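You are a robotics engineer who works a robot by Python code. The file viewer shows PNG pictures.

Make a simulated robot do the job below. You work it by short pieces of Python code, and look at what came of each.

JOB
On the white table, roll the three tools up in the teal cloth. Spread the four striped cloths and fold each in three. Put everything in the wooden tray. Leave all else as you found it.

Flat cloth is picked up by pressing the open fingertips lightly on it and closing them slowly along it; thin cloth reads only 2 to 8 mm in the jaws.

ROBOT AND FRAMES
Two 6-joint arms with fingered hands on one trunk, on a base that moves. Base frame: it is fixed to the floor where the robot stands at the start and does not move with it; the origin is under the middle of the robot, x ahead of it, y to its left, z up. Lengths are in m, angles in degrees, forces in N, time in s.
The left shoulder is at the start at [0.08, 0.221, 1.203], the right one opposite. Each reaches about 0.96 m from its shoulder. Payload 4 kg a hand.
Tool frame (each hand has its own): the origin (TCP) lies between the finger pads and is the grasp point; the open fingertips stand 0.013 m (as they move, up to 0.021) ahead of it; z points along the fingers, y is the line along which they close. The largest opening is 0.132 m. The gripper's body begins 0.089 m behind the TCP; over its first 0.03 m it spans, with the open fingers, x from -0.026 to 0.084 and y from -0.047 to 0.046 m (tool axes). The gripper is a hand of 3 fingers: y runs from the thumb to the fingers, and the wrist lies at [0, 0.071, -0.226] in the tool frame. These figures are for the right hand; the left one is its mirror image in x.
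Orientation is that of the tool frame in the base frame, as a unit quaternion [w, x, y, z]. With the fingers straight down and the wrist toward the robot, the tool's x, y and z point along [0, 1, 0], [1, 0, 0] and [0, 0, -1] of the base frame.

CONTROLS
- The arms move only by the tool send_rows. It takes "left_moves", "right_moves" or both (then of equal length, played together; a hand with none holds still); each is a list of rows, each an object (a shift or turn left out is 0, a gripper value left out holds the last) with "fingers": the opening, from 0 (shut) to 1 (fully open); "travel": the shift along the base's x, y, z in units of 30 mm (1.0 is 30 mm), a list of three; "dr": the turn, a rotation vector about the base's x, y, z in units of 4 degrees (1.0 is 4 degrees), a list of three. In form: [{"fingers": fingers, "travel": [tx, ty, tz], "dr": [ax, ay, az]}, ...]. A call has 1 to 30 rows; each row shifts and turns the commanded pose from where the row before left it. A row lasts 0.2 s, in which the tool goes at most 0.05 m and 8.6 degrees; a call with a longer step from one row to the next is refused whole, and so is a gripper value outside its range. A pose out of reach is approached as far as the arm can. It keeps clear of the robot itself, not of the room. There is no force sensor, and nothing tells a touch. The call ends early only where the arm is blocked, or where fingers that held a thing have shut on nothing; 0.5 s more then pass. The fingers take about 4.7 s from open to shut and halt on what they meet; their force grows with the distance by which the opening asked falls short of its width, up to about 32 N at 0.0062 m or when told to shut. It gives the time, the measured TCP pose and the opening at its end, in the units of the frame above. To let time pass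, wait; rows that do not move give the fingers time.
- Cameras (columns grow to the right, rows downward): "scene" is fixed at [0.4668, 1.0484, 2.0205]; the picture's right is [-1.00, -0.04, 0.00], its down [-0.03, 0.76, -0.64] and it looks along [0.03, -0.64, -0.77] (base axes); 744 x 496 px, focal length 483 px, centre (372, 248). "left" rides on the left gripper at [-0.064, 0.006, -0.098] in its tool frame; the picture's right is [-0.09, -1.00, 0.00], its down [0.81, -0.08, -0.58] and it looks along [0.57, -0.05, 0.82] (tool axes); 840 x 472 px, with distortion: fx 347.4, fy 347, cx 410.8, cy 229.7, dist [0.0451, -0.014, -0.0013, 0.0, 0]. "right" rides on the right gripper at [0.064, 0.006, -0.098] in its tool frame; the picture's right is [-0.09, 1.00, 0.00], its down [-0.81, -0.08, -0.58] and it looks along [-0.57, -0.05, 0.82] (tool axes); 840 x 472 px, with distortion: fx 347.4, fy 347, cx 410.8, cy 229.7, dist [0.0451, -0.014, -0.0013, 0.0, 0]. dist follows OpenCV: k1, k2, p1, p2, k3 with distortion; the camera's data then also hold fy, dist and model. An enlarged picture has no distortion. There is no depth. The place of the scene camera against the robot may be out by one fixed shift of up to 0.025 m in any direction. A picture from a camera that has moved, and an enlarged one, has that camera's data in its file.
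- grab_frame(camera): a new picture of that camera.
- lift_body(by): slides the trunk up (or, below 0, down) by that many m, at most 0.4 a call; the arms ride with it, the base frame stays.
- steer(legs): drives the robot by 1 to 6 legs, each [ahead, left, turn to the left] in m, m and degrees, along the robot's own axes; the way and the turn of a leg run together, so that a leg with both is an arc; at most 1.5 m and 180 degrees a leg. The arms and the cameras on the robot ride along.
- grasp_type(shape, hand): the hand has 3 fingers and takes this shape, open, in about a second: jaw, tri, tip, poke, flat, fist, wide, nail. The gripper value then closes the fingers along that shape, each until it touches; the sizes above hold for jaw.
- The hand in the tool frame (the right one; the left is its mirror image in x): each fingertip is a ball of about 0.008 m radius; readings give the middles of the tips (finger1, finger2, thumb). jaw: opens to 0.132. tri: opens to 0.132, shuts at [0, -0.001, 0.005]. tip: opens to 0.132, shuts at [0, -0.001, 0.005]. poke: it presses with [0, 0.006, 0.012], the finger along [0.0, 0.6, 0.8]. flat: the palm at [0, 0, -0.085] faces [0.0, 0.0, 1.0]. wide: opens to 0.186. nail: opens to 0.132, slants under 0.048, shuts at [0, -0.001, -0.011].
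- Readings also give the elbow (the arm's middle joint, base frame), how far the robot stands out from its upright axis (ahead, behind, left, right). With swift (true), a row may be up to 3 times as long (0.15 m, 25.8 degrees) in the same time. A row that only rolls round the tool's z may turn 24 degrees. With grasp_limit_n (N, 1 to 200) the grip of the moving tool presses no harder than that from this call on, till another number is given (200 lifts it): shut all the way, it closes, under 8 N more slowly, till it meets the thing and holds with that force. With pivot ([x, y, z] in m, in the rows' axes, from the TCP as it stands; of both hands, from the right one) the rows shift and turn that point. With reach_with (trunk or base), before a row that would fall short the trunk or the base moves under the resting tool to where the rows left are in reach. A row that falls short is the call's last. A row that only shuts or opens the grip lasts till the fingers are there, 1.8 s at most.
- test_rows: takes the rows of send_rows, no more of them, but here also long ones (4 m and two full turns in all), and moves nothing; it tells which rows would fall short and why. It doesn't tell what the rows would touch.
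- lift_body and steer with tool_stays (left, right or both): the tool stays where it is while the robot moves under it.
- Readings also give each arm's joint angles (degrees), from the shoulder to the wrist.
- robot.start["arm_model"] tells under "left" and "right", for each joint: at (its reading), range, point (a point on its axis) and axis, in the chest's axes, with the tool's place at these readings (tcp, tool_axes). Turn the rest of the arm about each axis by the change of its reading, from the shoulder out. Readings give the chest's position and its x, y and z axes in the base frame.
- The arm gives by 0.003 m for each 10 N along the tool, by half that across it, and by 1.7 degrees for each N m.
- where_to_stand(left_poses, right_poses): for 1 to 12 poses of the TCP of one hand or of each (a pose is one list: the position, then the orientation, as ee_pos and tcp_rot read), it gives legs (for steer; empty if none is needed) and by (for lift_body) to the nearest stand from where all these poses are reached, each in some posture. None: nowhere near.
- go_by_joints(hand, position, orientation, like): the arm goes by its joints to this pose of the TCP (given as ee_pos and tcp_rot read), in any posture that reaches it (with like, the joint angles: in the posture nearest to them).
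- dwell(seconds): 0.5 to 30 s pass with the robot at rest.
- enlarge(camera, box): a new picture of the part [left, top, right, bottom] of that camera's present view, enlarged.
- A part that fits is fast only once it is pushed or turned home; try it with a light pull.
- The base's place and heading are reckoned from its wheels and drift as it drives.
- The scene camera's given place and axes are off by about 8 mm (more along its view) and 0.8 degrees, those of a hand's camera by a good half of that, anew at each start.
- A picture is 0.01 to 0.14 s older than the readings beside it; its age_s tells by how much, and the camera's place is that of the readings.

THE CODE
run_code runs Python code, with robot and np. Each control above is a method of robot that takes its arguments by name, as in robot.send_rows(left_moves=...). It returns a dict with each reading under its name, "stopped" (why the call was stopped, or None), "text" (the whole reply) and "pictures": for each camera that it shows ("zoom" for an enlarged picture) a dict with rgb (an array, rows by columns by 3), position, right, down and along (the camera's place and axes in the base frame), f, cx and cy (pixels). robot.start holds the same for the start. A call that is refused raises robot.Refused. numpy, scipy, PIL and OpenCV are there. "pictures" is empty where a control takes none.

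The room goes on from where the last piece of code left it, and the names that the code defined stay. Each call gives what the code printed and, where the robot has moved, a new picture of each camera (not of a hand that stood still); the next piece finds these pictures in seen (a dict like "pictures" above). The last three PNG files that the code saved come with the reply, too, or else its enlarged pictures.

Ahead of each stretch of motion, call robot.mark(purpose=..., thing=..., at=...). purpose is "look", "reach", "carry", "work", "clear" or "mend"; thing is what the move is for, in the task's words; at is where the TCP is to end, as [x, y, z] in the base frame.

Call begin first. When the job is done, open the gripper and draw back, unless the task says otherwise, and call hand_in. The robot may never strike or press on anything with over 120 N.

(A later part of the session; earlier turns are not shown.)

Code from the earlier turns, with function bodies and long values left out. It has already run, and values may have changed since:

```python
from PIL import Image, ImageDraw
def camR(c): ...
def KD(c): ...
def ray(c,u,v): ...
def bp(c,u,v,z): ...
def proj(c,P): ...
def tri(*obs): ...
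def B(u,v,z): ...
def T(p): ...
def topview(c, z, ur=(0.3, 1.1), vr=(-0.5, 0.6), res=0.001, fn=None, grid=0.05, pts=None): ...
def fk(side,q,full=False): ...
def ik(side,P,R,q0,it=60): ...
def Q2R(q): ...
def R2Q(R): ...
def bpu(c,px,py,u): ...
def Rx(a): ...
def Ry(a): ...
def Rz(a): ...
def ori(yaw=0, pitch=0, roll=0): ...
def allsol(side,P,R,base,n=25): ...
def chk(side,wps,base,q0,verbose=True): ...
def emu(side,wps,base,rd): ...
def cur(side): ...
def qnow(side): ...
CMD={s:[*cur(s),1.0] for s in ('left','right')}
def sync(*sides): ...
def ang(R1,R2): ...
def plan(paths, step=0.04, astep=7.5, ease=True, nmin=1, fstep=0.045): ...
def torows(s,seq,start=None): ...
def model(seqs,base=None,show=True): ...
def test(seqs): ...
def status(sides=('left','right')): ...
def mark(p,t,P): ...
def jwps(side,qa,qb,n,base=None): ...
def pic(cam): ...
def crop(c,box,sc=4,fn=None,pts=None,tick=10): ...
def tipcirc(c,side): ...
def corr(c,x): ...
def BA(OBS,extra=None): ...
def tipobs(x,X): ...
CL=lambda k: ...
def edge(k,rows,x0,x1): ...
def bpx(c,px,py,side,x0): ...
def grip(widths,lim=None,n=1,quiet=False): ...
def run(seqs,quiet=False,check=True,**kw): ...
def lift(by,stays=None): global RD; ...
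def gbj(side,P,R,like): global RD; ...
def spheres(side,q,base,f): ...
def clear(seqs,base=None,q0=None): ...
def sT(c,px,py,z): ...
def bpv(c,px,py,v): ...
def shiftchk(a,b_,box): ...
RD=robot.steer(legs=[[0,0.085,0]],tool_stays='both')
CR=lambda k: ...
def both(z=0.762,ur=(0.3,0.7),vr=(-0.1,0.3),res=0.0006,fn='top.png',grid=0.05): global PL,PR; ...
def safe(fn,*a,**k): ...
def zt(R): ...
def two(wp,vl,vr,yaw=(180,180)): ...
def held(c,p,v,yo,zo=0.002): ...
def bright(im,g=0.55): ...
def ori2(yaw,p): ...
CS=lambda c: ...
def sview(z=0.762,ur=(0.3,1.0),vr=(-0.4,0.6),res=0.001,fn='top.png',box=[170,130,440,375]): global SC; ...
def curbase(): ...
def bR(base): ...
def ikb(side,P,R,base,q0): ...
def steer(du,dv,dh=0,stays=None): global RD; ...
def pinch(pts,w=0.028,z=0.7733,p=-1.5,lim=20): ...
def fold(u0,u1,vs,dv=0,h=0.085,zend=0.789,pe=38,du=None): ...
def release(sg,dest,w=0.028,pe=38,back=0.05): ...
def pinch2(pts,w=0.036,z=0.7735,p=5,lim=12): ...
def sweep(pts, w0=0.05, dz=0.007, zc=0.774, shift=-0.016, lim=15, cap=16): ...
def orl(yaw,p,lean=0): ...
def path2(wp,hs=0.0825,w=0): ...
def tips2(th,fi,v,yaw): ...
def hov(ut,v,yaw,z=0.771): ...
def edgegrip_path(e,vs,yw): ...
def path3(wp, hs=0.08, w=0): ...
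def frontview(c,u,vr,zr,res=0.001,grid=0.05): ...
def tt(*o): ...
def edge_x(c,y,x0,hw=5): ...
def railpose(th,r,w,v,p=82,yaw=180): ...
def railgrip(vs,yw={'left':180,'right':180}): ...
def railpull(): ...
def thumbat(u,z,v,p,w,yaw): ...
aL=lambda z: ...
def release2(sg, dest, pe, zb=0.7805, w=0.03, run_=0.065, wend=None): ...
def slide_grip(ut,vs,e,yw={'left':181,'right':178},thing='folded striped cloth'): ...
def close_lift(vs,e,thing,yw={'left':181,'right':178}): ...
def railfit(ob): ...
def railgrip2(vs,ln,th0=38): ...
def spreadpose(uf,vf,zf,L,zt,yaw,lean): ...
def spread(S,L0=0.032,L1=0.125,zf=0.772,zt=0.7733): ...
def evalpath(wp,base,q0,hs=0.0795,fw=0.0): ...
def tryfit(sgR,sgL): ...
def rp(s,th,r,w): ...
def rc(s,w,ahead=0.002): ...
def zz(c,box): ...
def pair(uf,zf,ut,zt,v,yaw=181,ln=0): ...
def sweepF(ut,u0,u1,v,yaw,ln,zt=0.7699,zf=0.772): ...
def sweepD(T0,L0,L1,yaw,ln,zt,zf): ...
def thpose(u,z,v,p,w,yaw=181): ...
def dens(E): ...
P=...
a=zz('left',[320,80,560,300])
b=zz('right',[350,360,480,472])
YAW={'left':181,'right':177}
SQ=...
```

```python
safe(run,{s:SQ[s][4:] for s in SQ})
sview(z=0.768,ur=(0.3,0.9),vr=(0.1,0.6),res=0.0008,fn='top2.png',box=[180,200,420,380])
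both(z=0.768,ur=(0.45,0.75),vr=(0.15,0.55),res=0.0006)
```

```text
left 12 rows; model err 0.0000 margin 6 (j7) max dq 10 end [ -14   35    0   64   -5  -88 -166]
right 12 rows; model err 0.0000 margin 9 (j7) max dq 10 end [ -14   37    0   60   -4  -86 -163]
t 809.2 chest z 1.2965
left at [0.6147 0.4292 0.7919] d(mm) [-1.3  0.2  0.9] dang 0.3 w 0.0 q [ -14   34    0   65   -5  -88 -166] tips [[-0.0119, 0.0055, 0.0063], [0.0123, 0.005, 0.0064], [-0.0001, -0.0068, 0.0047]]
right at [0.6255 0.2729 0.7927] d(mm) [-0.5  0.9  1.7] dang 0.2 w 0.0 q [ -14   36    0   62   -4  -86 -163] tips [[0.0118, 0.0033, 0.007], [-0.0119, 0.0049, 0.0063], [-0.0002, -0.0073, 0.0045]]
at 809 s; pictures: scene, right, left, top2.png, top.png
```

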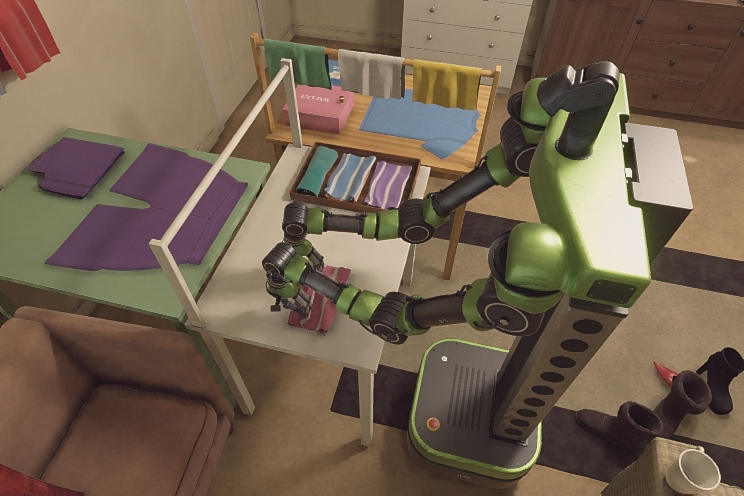

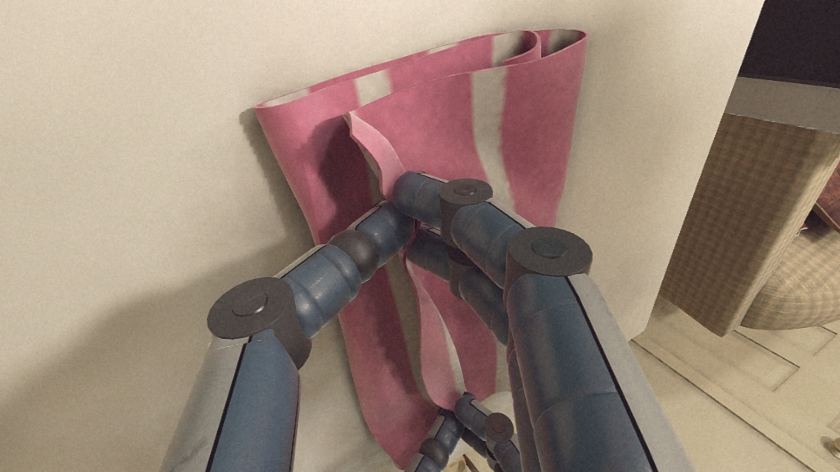

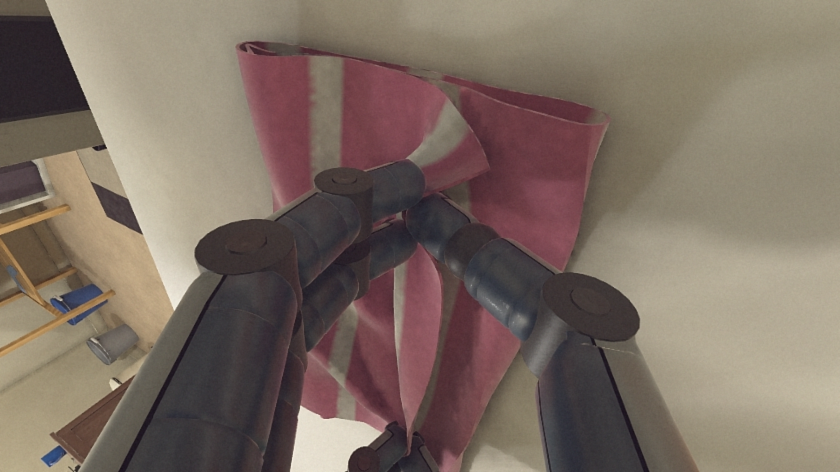

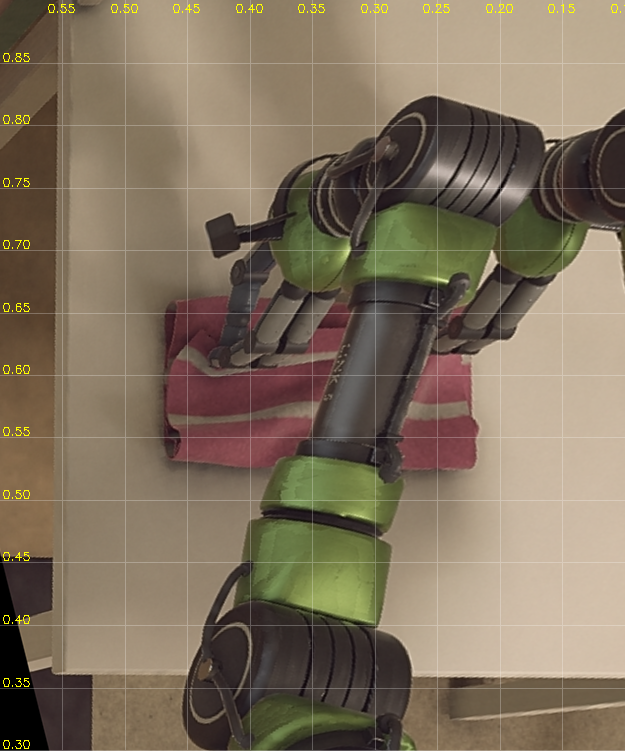

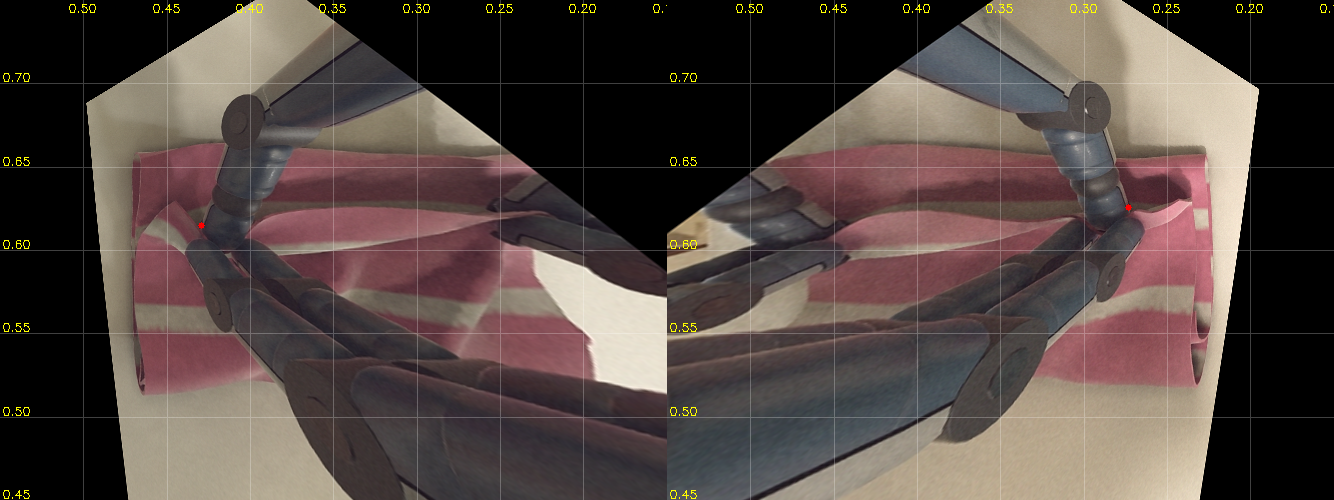

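```python
mark('clear','pink striped cloth, the folded hem',(0.54,0.265,0.83))
P={}
for s,k,dv_ in (('left',0.012,0.424),('right',0.006,0.265)):
    p=CMD[s][0].copy();y=YAW[s]
    P[s]=[((p[0]+k,p[1],0.788),ori(y,-25),0.0),((p[0]+k+0.008,p[1],0.787),ori(y,-20),0.013),((p[0]+0.036,p[1],0.786),ori(y,-10),0.024),((p[0]+0.066,p[1],0.786),ori(y,-2),0.03),((p[0]+0.072,p[1],0.812),ori(y,0),0.036),((0.54,dv_,0.83),ori({'left':181,'right':178}[s],0),0.049)]
SQ=plan(P,step=[0.008,0.008,0.012,0.014,0.016,0.028],astep=6,fstep=0.043);clear(SQ);safe(run,SQ)
sview(z=0.768,ur=(0.3,0.9),vr=(0.1,0.6),res=0.0008,fn='top2.png',box=[180,200,420,380])
both(z=0.768,ur=(0.45,0.75),vr=(0.15,0.55),res=0.0006)
```

```text
clear {'table': (0.042, 'r.kt@1'), 'arms': (0.032, 'wrist-wrist@0')}
left 17 rows; model err 0.0001 margin 6 (j7) max dq 8 end [ -22    8    0  110  -15  -82 -161]
right 17 rows; model err 0.0000 margin 9 (j7) max dq 8 end [ -20    7    0  111  -13  -81 -160]
t 813.1 chest z 1.2965
left at [0.539  0.4237 0.8315] d(mm) [-1.  -0.3  1.5] dang 0.1 w 0.0485 q [ -22    8    0  110  -15  -81 -161] tips [[-0.0115, 0.032, 0.0052], [0.0118, 0.0324, 0.0046], [0.0, -0.0331, 0.0039]]
right at [0.5389 0.2655 0.8325] d(mm) [-1.1  0.5  2.5] dang 0.5 w 0.0486 q [ -20    7    0  112  -14  -80 -160] tips [[0.012, 0.0314, 0.0052], [-0.0116, 0.0309, 0.0056], [-0.0002, -0.0347, 0.0038]]
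at 813 s; pictures: scene, right, left, top2.png, top.png
```

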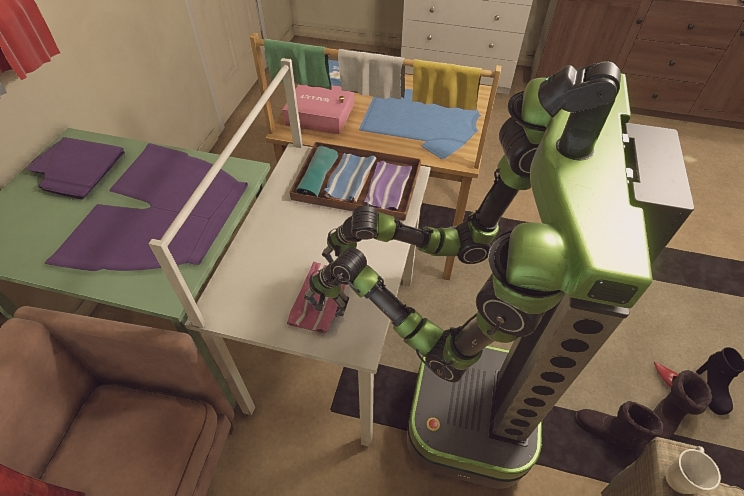

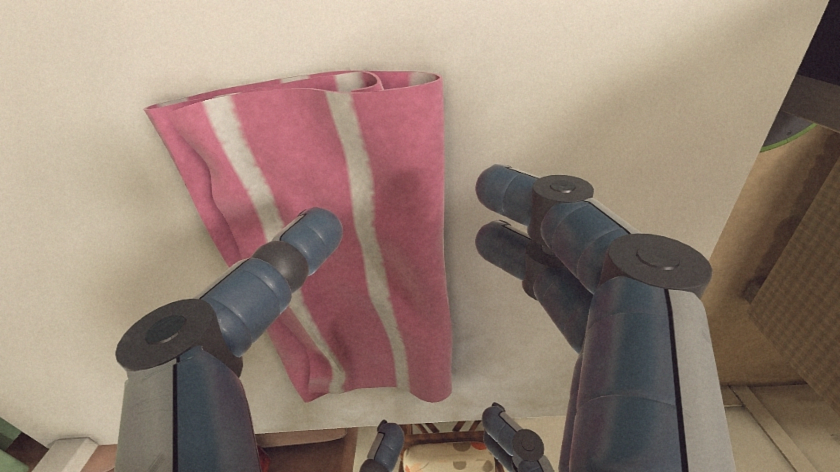

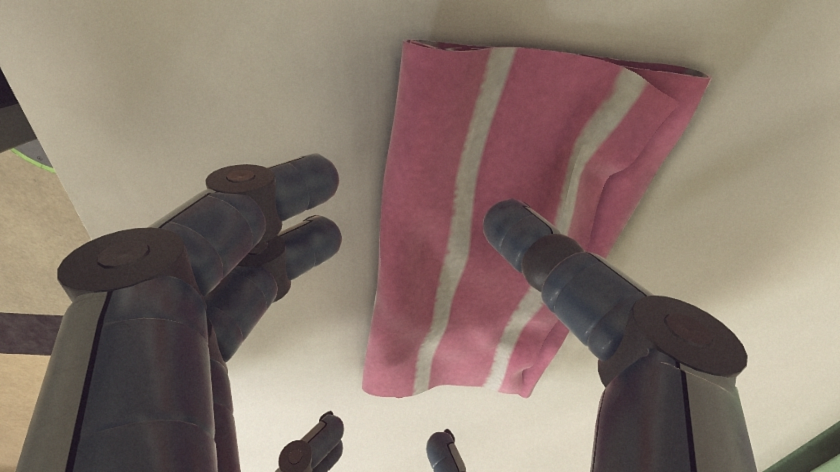

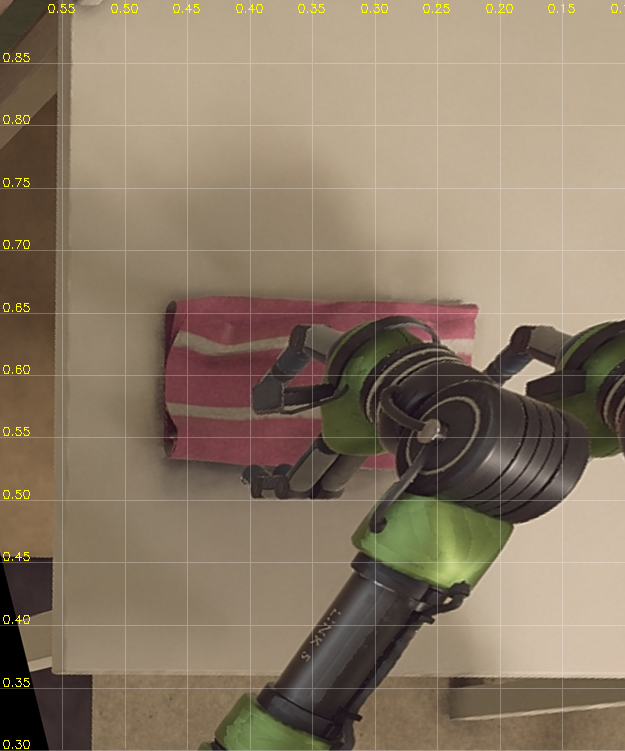

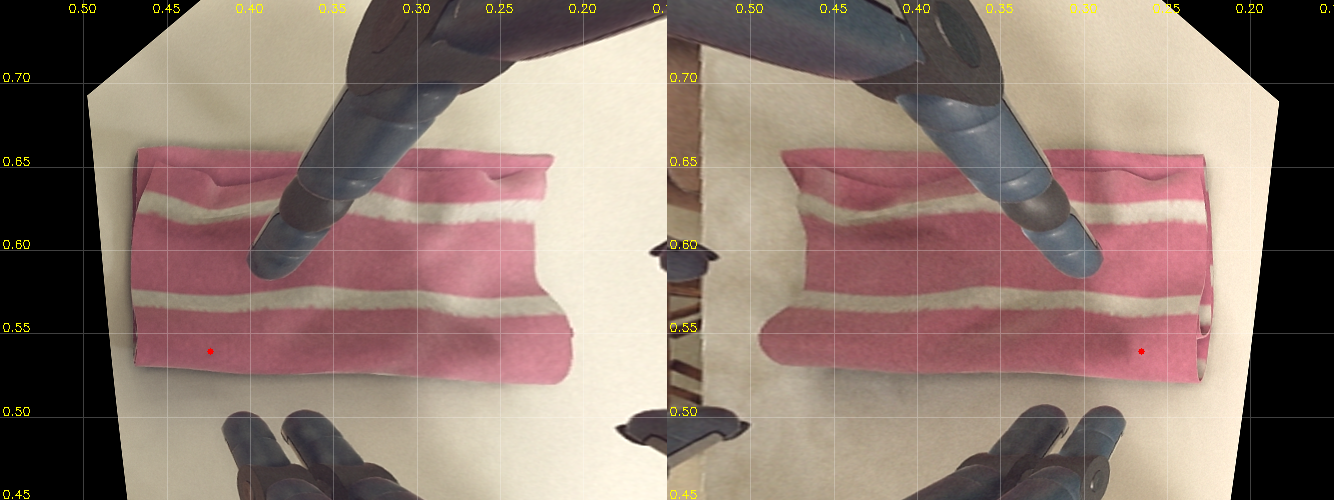

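```python
sync()
def slide_grip2(ut,vs,e,zt=0.7701,yw={'left':181,'right':178},thing='folded striped cloth'):
    mark('reach',thing+' (slide to the table edge and grip)',(e-0.006,vs['right'],0.769))
    def hv(u,s,z=zt): return tips2((u,z),(u-0.066,z+0.003),vs[s],yw[s])
    P={s:[hv(ut[s],s,0.793),hv(ut[s],s),hv(ut[s]-0.008,s),hv(0.48,s),hv(e+0.05,s),tips2((e+0.039,zt),(e-0.025,0.762),vs[s],yw[s]),tips2((e+0.032,zt),(e-0.028,0.7465),vs[s],yw[s]),
       tips2((e+0.020,zt),(e-0.013,0.746),vs[s],yw[s]),tips2((e+0.009,zt+0.0003),(e-0.0125,0.750),vs[s],yw[s])] for s in vs}
    sq=plan(P,step=[0.018,0.007,0.008,0.018,0.018,0.012,0.01,0.008,0.008],astep=6,fstep=0.036);clear(sq);safe(run,sq,grasp_limit_n=20)
e=0.363;vs={'left':0.427,'right':0.268}
slide_grip2({'left':0.572,'right':0.568},vs,e,thing='folded pink cloth')
sview(z=0.766,ur=(0.28,0.56),vr=(0.15,0.55),res=0.0005,fn='top2.png',box=[310,260,420,370])
```

```text
clear {'table': (0.047, 'r.k2@23'), 'arms': (0.035, 'wrist-wrist@0')}
left 27 rows; model err 0.0001 margin 11 (j7) max dq 9 end [-65 -34   0 117 -86 -65 -86]
right 27 rows; model err 0.0001 margin 13 (j7) max dq 10 end [-66 -34   0 116 -86 -67 -82]
t 819.2 chest z 1.2967
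left at [0.3579 0.4272 0.7648] d(mm) [-0.2  0.2  1.3] dang 0.2 w 0.0137 q [-66 -34   0 116 -86 -66 -85] tips [[-0.0118, 0.0085, 0.0022], [0.0123, 0.0088, 0.0023], [-0.0003, -0.0071, -0.0004]]
right at [0.3564 0.2691 0.7649] d(mm) [-1.7  1.1  1.4] dang 0.2 w 0.0129 q [-67 -34   0 116 -86 -68 -82] tips [[0.0122, 0.0063, 0.0032], [-0.0114, 0.0086, 0.0028], [-0.0003, -0.0083, 0.0]]
at 819 s; pictures: scene, right, left, top2.png
```

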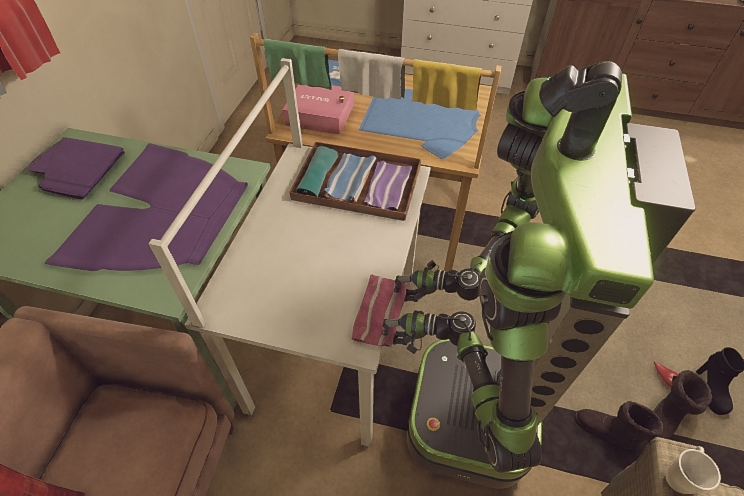

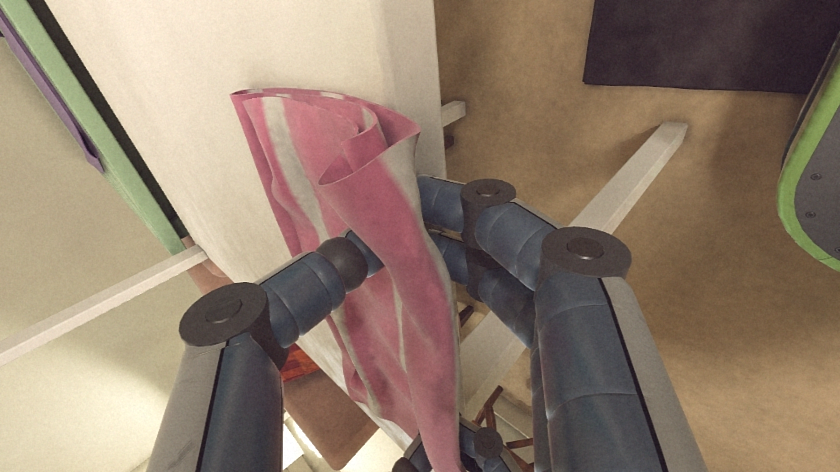

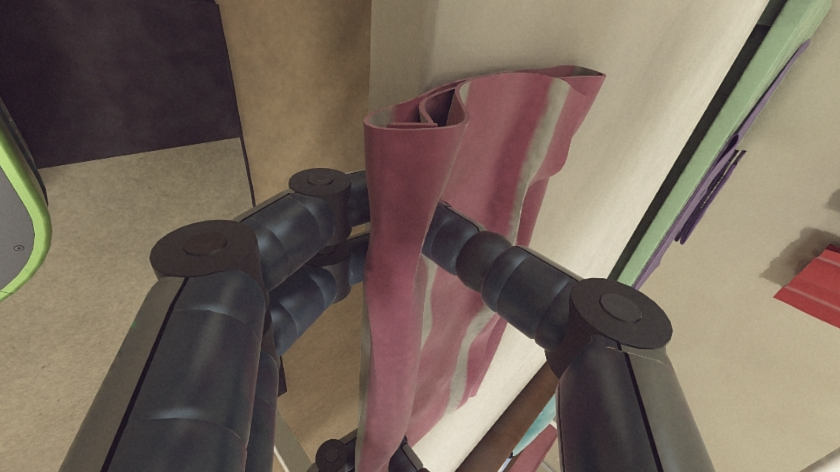

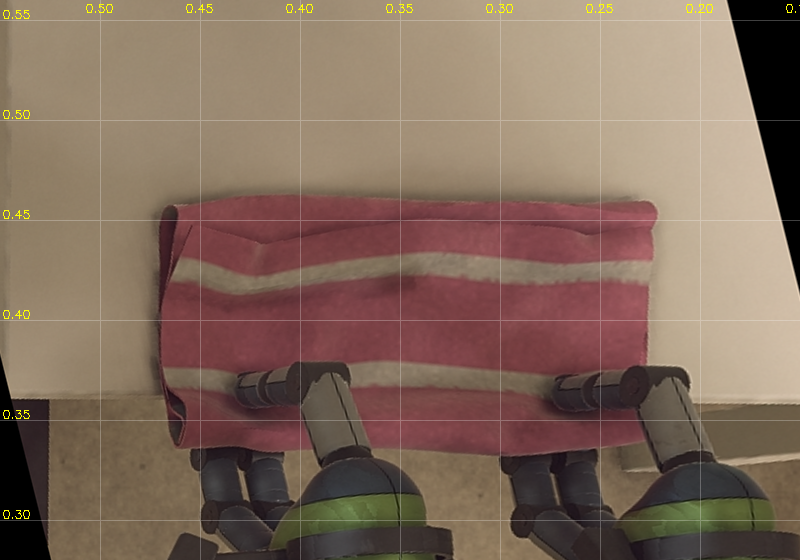

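```python
close_lift(vs,e,'folded pink cloth')
a=robot.grab_frame(camera='left')['pictures']['left']['rgb'];b=robot.grab_frame(camera='right')['pictures']['right']['rgb']
print(RD['left_width'],RD['right_width'])
```

```text
left 1 rows; model err 0.0000 margin 29 (j4) max dq 1 end [-66 -34   0 118 -86 -66 -86]
right 1 rows; model err 0.0001 margin 30 (j4) max dq 1 end [-66 -34   0 117 -86 -67 -83]
t 822.5 chest z 1.2965
left at [0.3564 0.4273 0.7685] d(mm) [-0.6  0.3 -0.5] dang 0.2 w 0.0044 q [-67 -34   0 117 -86 -67 -85] tips [[-0.0122, 0.0079, 0.0048], [0.0118, 0.0086, 0.0039], [0.0001, -0.0086, 0.0024]]
right at [0.3565 0.2687 0.7684] d(mm) [-0.5  0.7 -0.6] dang 0.4 w 0.0042 q [-67 -34   0 116 -86 -68 -82] tips [[0.0119, 0.0084, 0.0055], [-0.0118, 0.0095, 0.0053], [-0.0002, -0.0085, 0.0016]]
clear {'arms': (0.026, 'wrist-wrist@11')}
left 12 rows; model err 0.0000 margin 6 (j4) max dq 8 end [ -33   -8    0  138  -33  -70 -154]
right 12 rows; model err 0.0000 margin 7 (j4) max dq 8 end [ -33   -8    0  138  -38  -73 -143]
t 825.4 chest z 1.2965
left at [0.4803 0.4276 0.9398] d(mm) [ 0.3  0.6 -0.2] dang 0.4 w 0.0029 q [ -34   -9    0  138  -34  -69 -152] tips [[-0.0124, 0.0058, 0.0042], [0.0119, 0.0072, 0.0047], [-0.0001, -0.007, 0.0018]]
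right at [0.4815 0.2701 0.9393] d(mm) [ 1.5  2.1 -0.7] dang 0.4 w 0.0025 q [ -33   -9    0  138  -38  -72 -142] tips [[0.0117, 0.0071, 0.0048], [-0.012, 0.0074, 0.0045], [0.0001, -0.0074, 0.0021]]
0.0029 0.0025
at 826 s; pictures: scene, right, left
```

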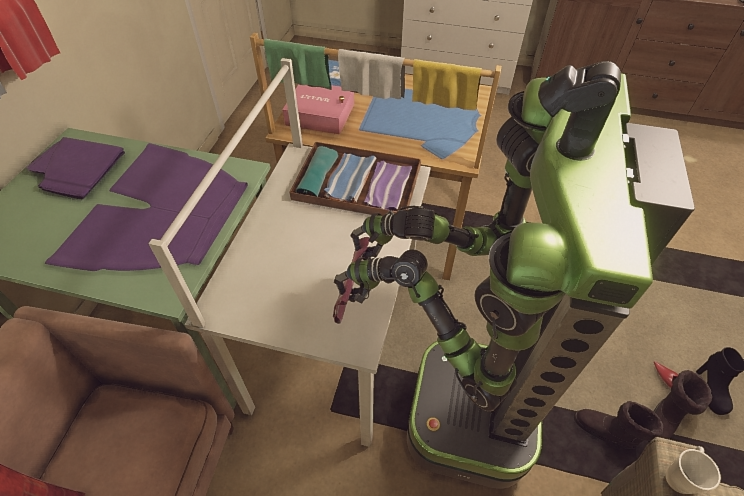

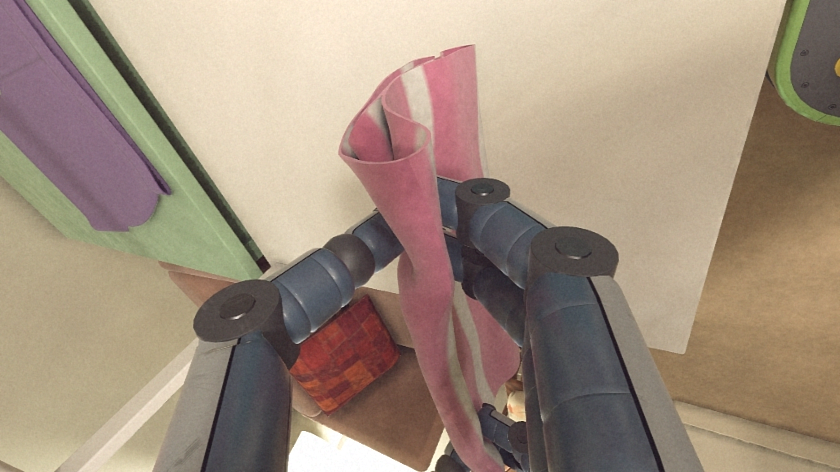

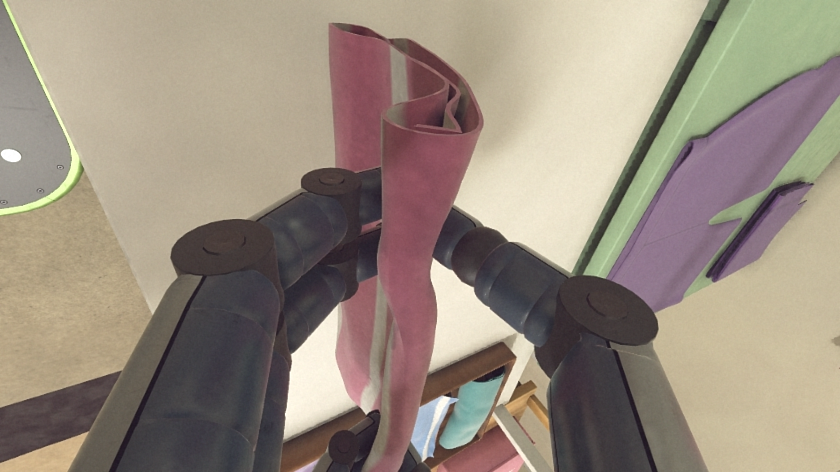

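```python
mark('carry','folded pink cloth to the wooden tray',(0.47,-0.273,0.802))
cb=curbase();steer(0.0,-0.003-cb[1])
sview(z=0.775,ur=(0.3,0.9),vr=(-0.4,0.1),res=0.0008,fn='top2.png',box=[270,120,450,260])
PR=CR(pic('right'));PL=CL(pic('left'))
Image.fromarray(np.hstack([topview(PR,0.802,(0.35,0.87),(-0.25,0.05),0.0007,grid=0.05),topview(PL,0.802,(0.35,0.87),(-0.4,0.05),0.0007,grid=0.05)])).save('top.png')
```

```text
steer None [ 0.007 -0.031  0.535  1.299] 828.3
at 828 s; pictures: scene, right, left, top2.png, top.png
```

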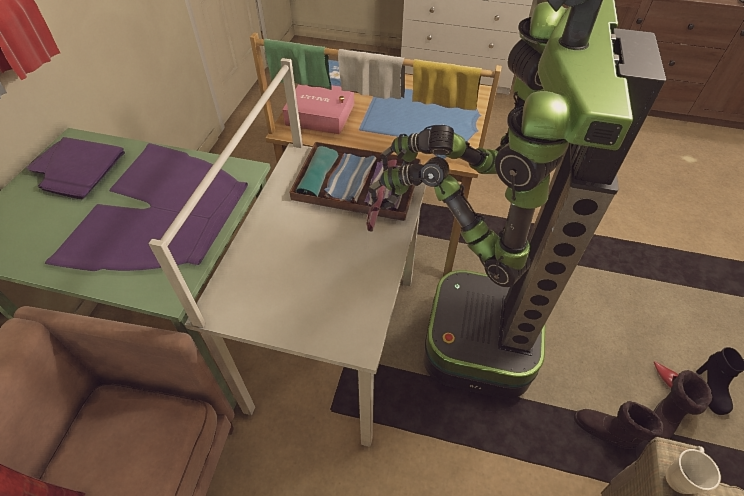

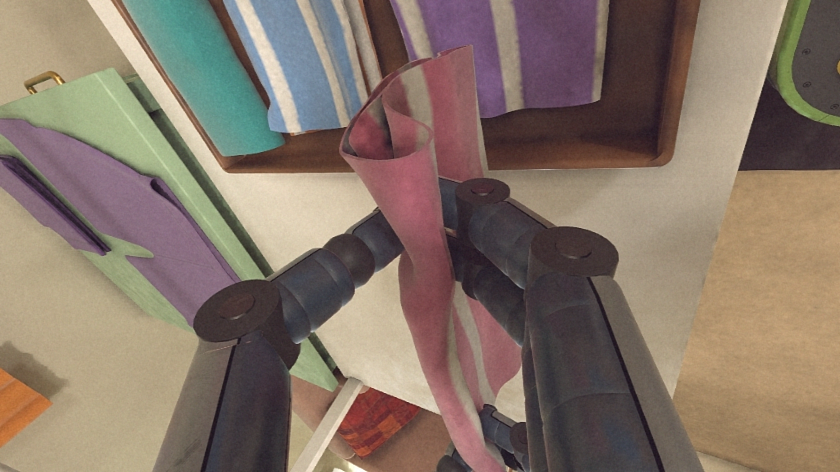

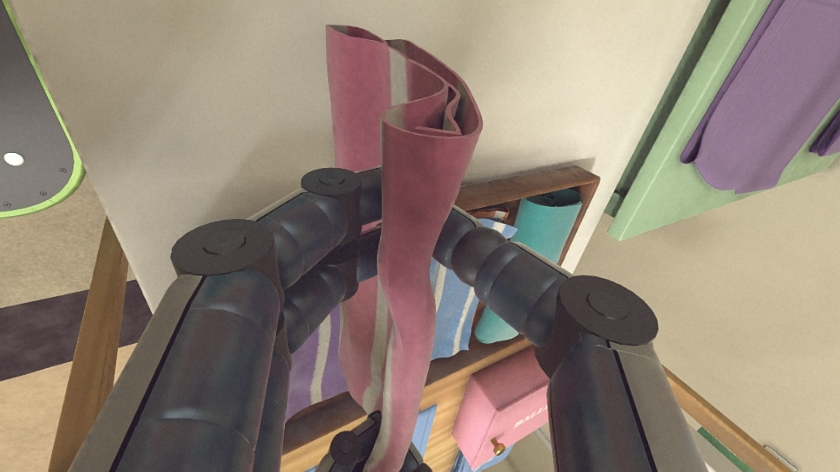

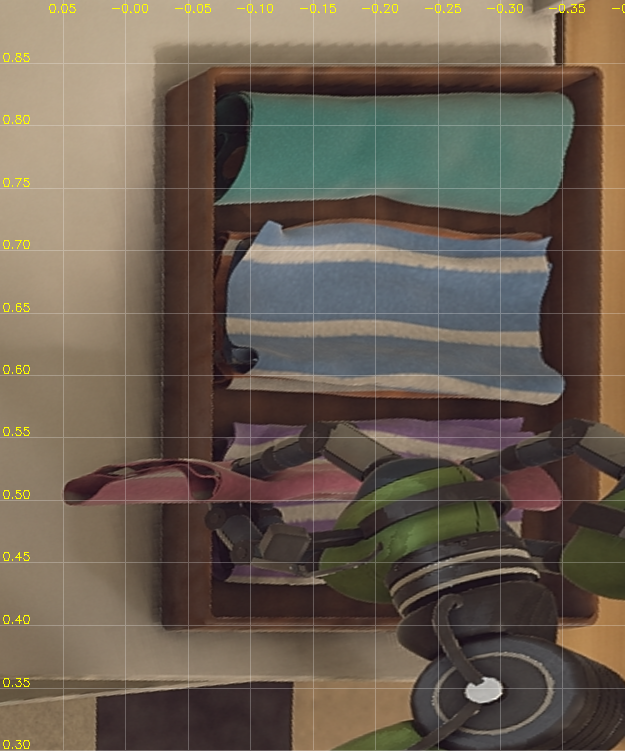

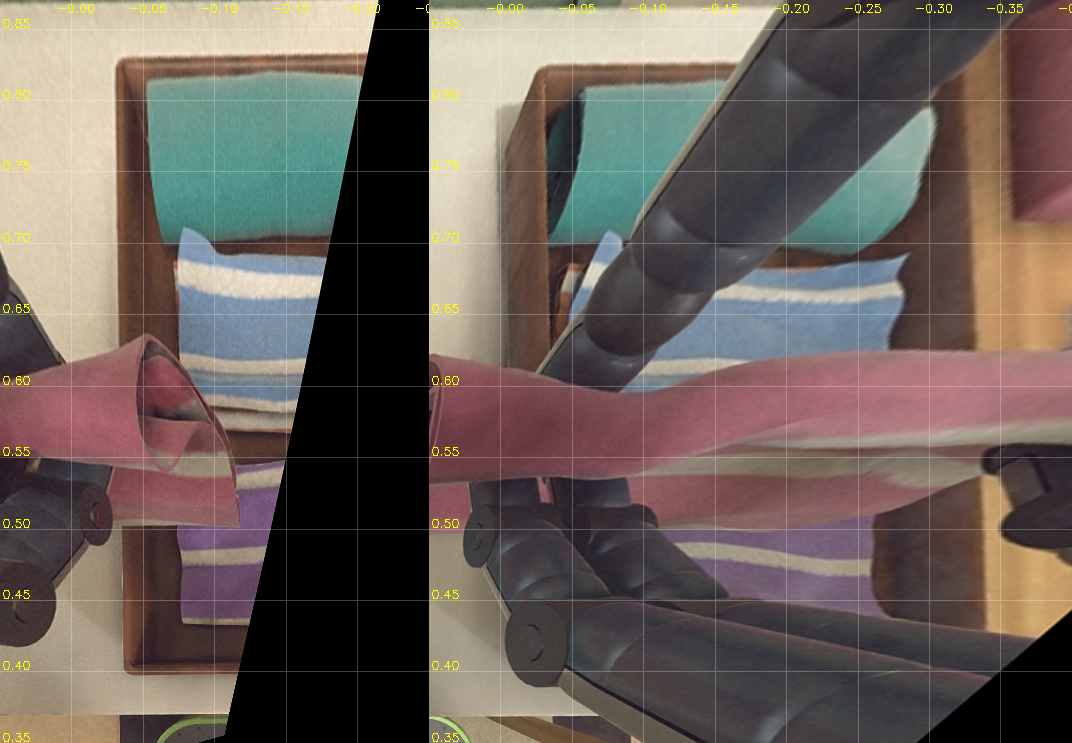

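```python
vc=-0.190
wp=[(0.52,-0.09,0.936,27,179,168,-5),(0.545,-0.168,0.926,25,178,168,-10),(0.551,vc,0.905,25,178,168,-10),(0.548,vc,0.884,24,178,168,-10),(0.509,vc,0.839,23,178,168,-9),(0.481,vc,0.811,22,178,168,-8),(0.468,vc,0.8015,21,178,168,-7)]
SQ=plan(path3(wp,hs=0.079),step=[0.028,0.024,0.016,0.012,0.014,0.012,0.008],astep=5);clear(SQ);safe(run,SQ)
sview(z=0.782,ur=(0.3,0.9),vr=(-0.4,0.1),res=0.0008,fn='top2.png',box=[270,120,450,260])
both(z=0.782,ur=(0.37,0.65),vr=(-0.38,0.0),res=0.0006)
```

```text
clear {'trayL': (0.043, 'l.f2@19'), 'trayN': (0.021, 'l.k2@20'), 'wrail': (0.026, 'r.cam@8'), 'arms': (0.018, 'wrist-wrist@6')}
left 21 rows; model err 0.0000 margin 9 (j4) max dq 4 end [ -50   -2    0  109  -42  -62 -128]
right 21 rows; model err 0.0001 margin 10 (j7) max dq 5 end [  -6  -21    0  127  -25  -48 -155]
t 833.2 chest z 1.2994
left at [ 0.4679 -0.111   0.8015] d(mm) [-0.1 -0.   0. ] dang 0.2 w 0.0029 q [ -50   -2    0  109  -43  -62 -126] tips [[-0.0124, 0.0058, 0.0042], [0.0119, 0.0072, 0.0047], [-0.0001, -0.007, 0.0018]]
right at [ 0.468  -0.2691  0.8018] d(mm) [ 0.  -0.1  0.3] dang 0.3 w 0.0025 q [  -5  -22    0  126  -25  -46 -154] tips [[0.0117, 0.0071, 0.0048], [-0.012, 0.0074, 0.0045], [0.0001, -0.0074, 0.0021]]
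at 833 s; pictures: scene, right, left, top2.png, top.png
```

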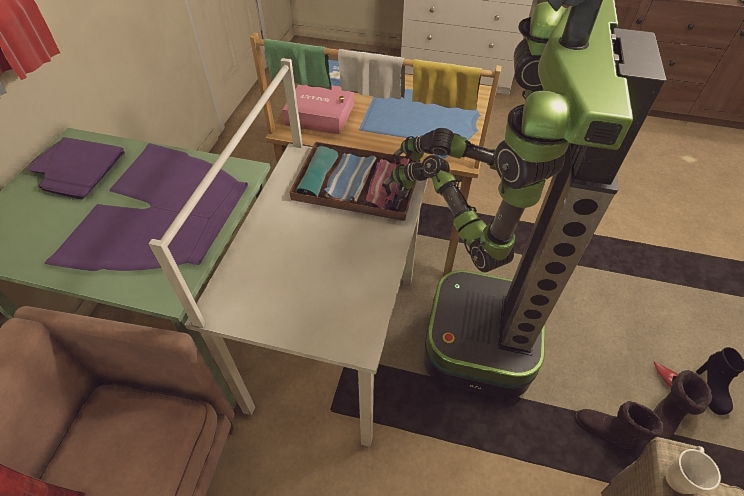

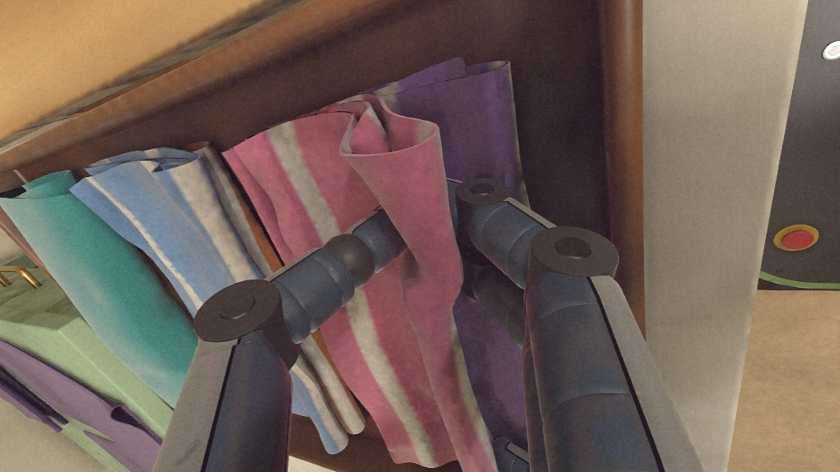

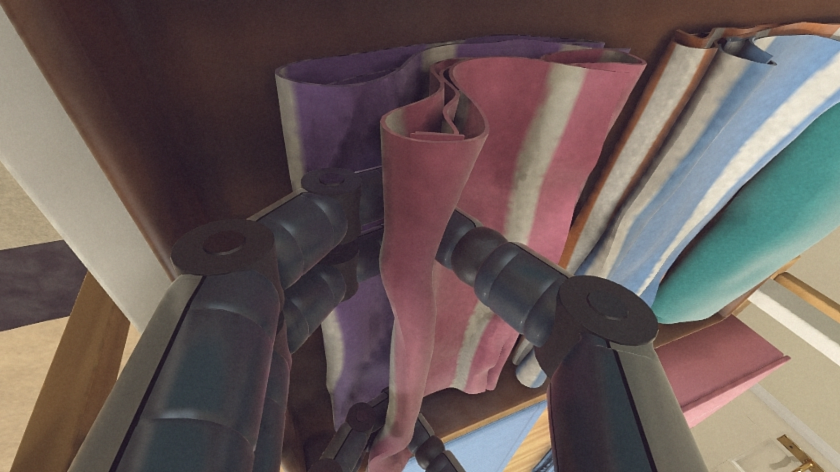

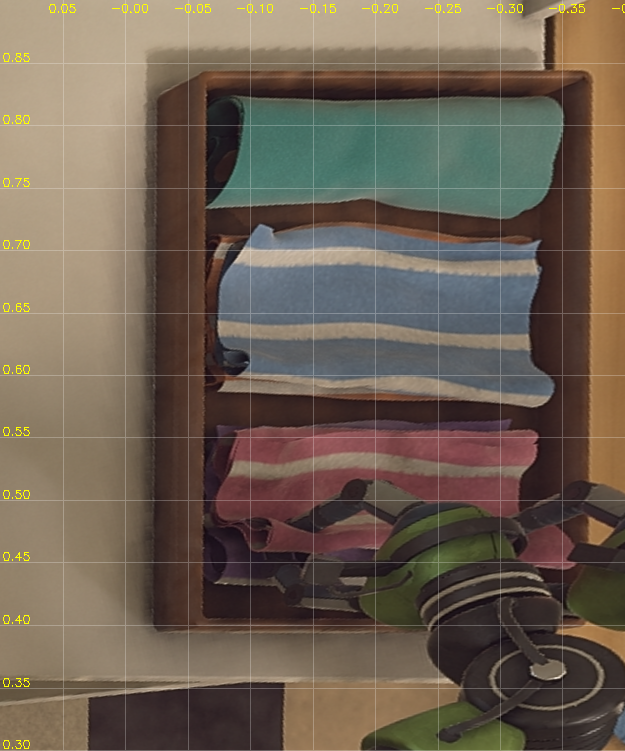

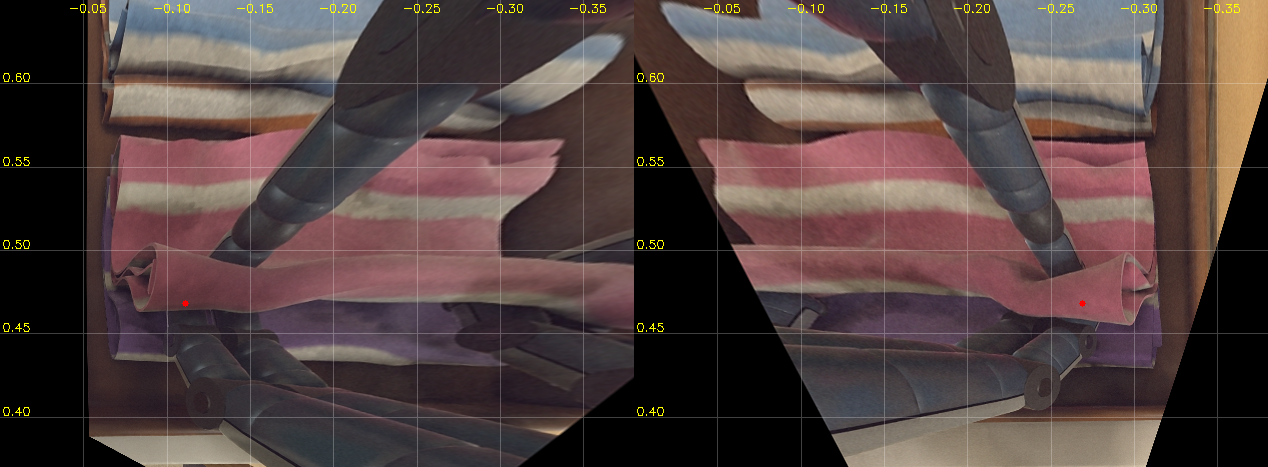

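```python
mark('clear','folded pink cloth',(0.45,-0.25,0.88))
wp=[(0.464,vc,0.8045,18,178,168,-7,0.021),(0.453,vc,0.811,14,178,168,-7,0.025),(0.440,vc,0.828,12,178,168,-7,0.027),(0.448,vc+0.02,0.878,16,178,168,-8,0.034)]
SQ=plan(path3(wp,hs=0.079),step=[0.005,0.007,0.011,0.02],astep=5,fstep=0.04);clear(SQ);safe(run,SQ)
sview(z=0.785,ur=(0.3,0.9),vr=(-0.4,0.1),res=0.0008,fn='top2.png',box=[270,120,450,260])
both(z=0.785,ur=(0.37,0.65),vr=(-0.38,0.0),res=0.0006)
```

```text
clear {'trayL': (0.043, 'l.k2@0'), 'trayN': (0.011, 'r.f1@7'), 'wrail': (0.048, 'r.cam@11'), 'arms': (0.02, 'wrist-wrist@11')}
left 12 rows; model err 0.0001 margin 24 (j4) max dq 3 end [ -47    0    0  123  -33  -76 -140]
right 12 rows; model err 0.0001 margin 8 (j4) max dq 3 end [ -11  -17    0  139  -25  -70 -160]
t 836.9 chest z 1.2994
left at [ 0.4467 -0.0896  0.8784] d(mm) [-1.3  1.4  0.4] dang 0.2 w 0.0322 q [ -48   -1    0  123  -34  -76 -139] tips [[-0.012, 0.0247, 0.0051], [0.0119, 0.025, 0.0056], [-0.0005, -0.0271, 0.0032]]
right at [ 0.4458 -0.2467  0.8787] d(mm) [-2.2  2.3  0.7] dang 0.1 w 0.0322 q [ -12  -18    0  138  -26  -69 -158] tips [[0.0125, 0.0253, 0.0062], [-0.0113, 0.024, 0.0065], [-0.0001, -0.0256, 0.0039]]
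at 837 s; pictures: scene, right, left, top2.png, top.png
```

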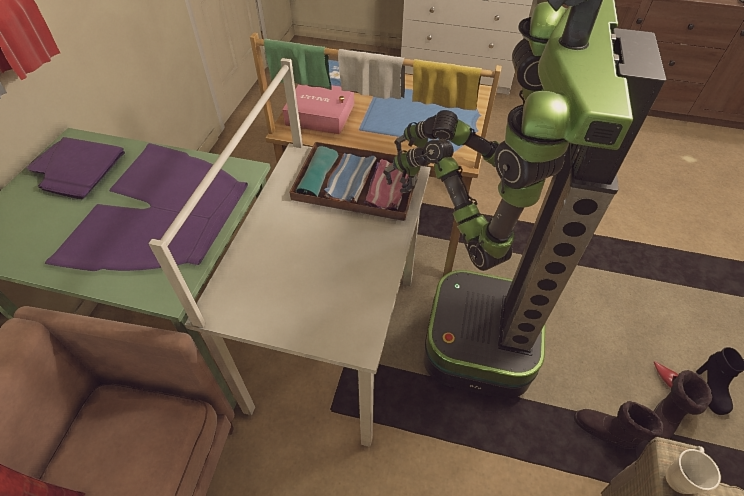

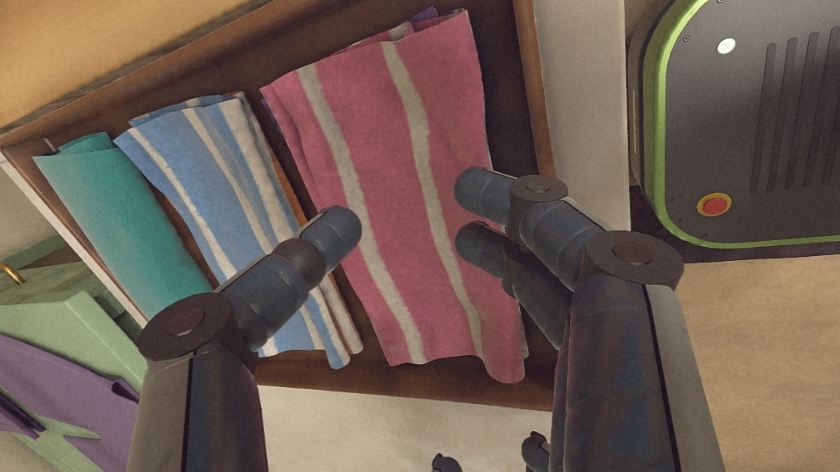

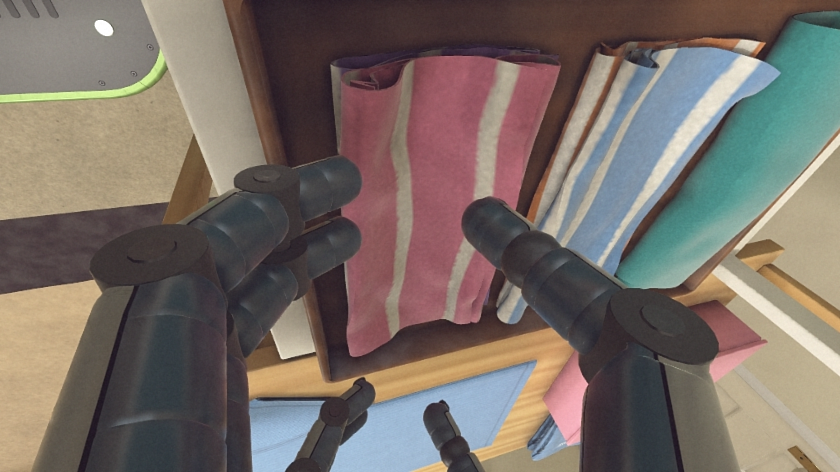

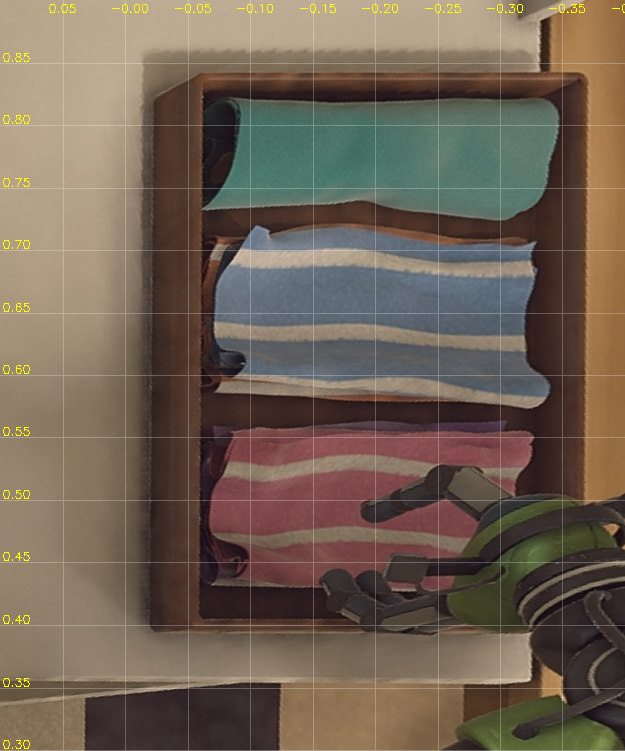

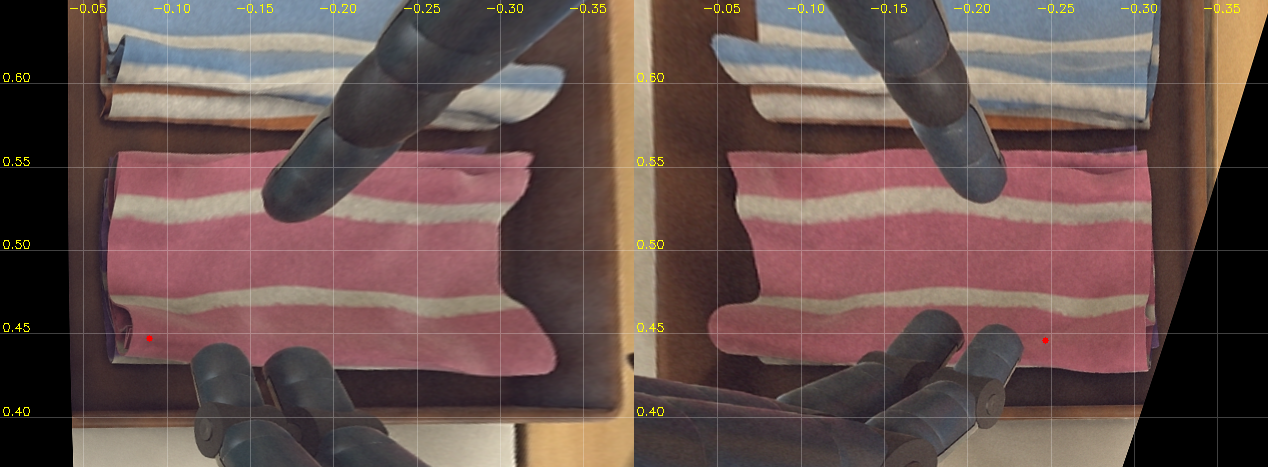

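```python
a=zz('right',[0,70,270,240]);b=zz('left',[560,0,840,200])
Image.fromarray(np.vstack([a,b])).save('a.png')
c=zz('scene',[285,135,425,225]);Image.fromarray(c).save('c.png')
```

```text
at 837 s; pictures: a.png, c.png
```

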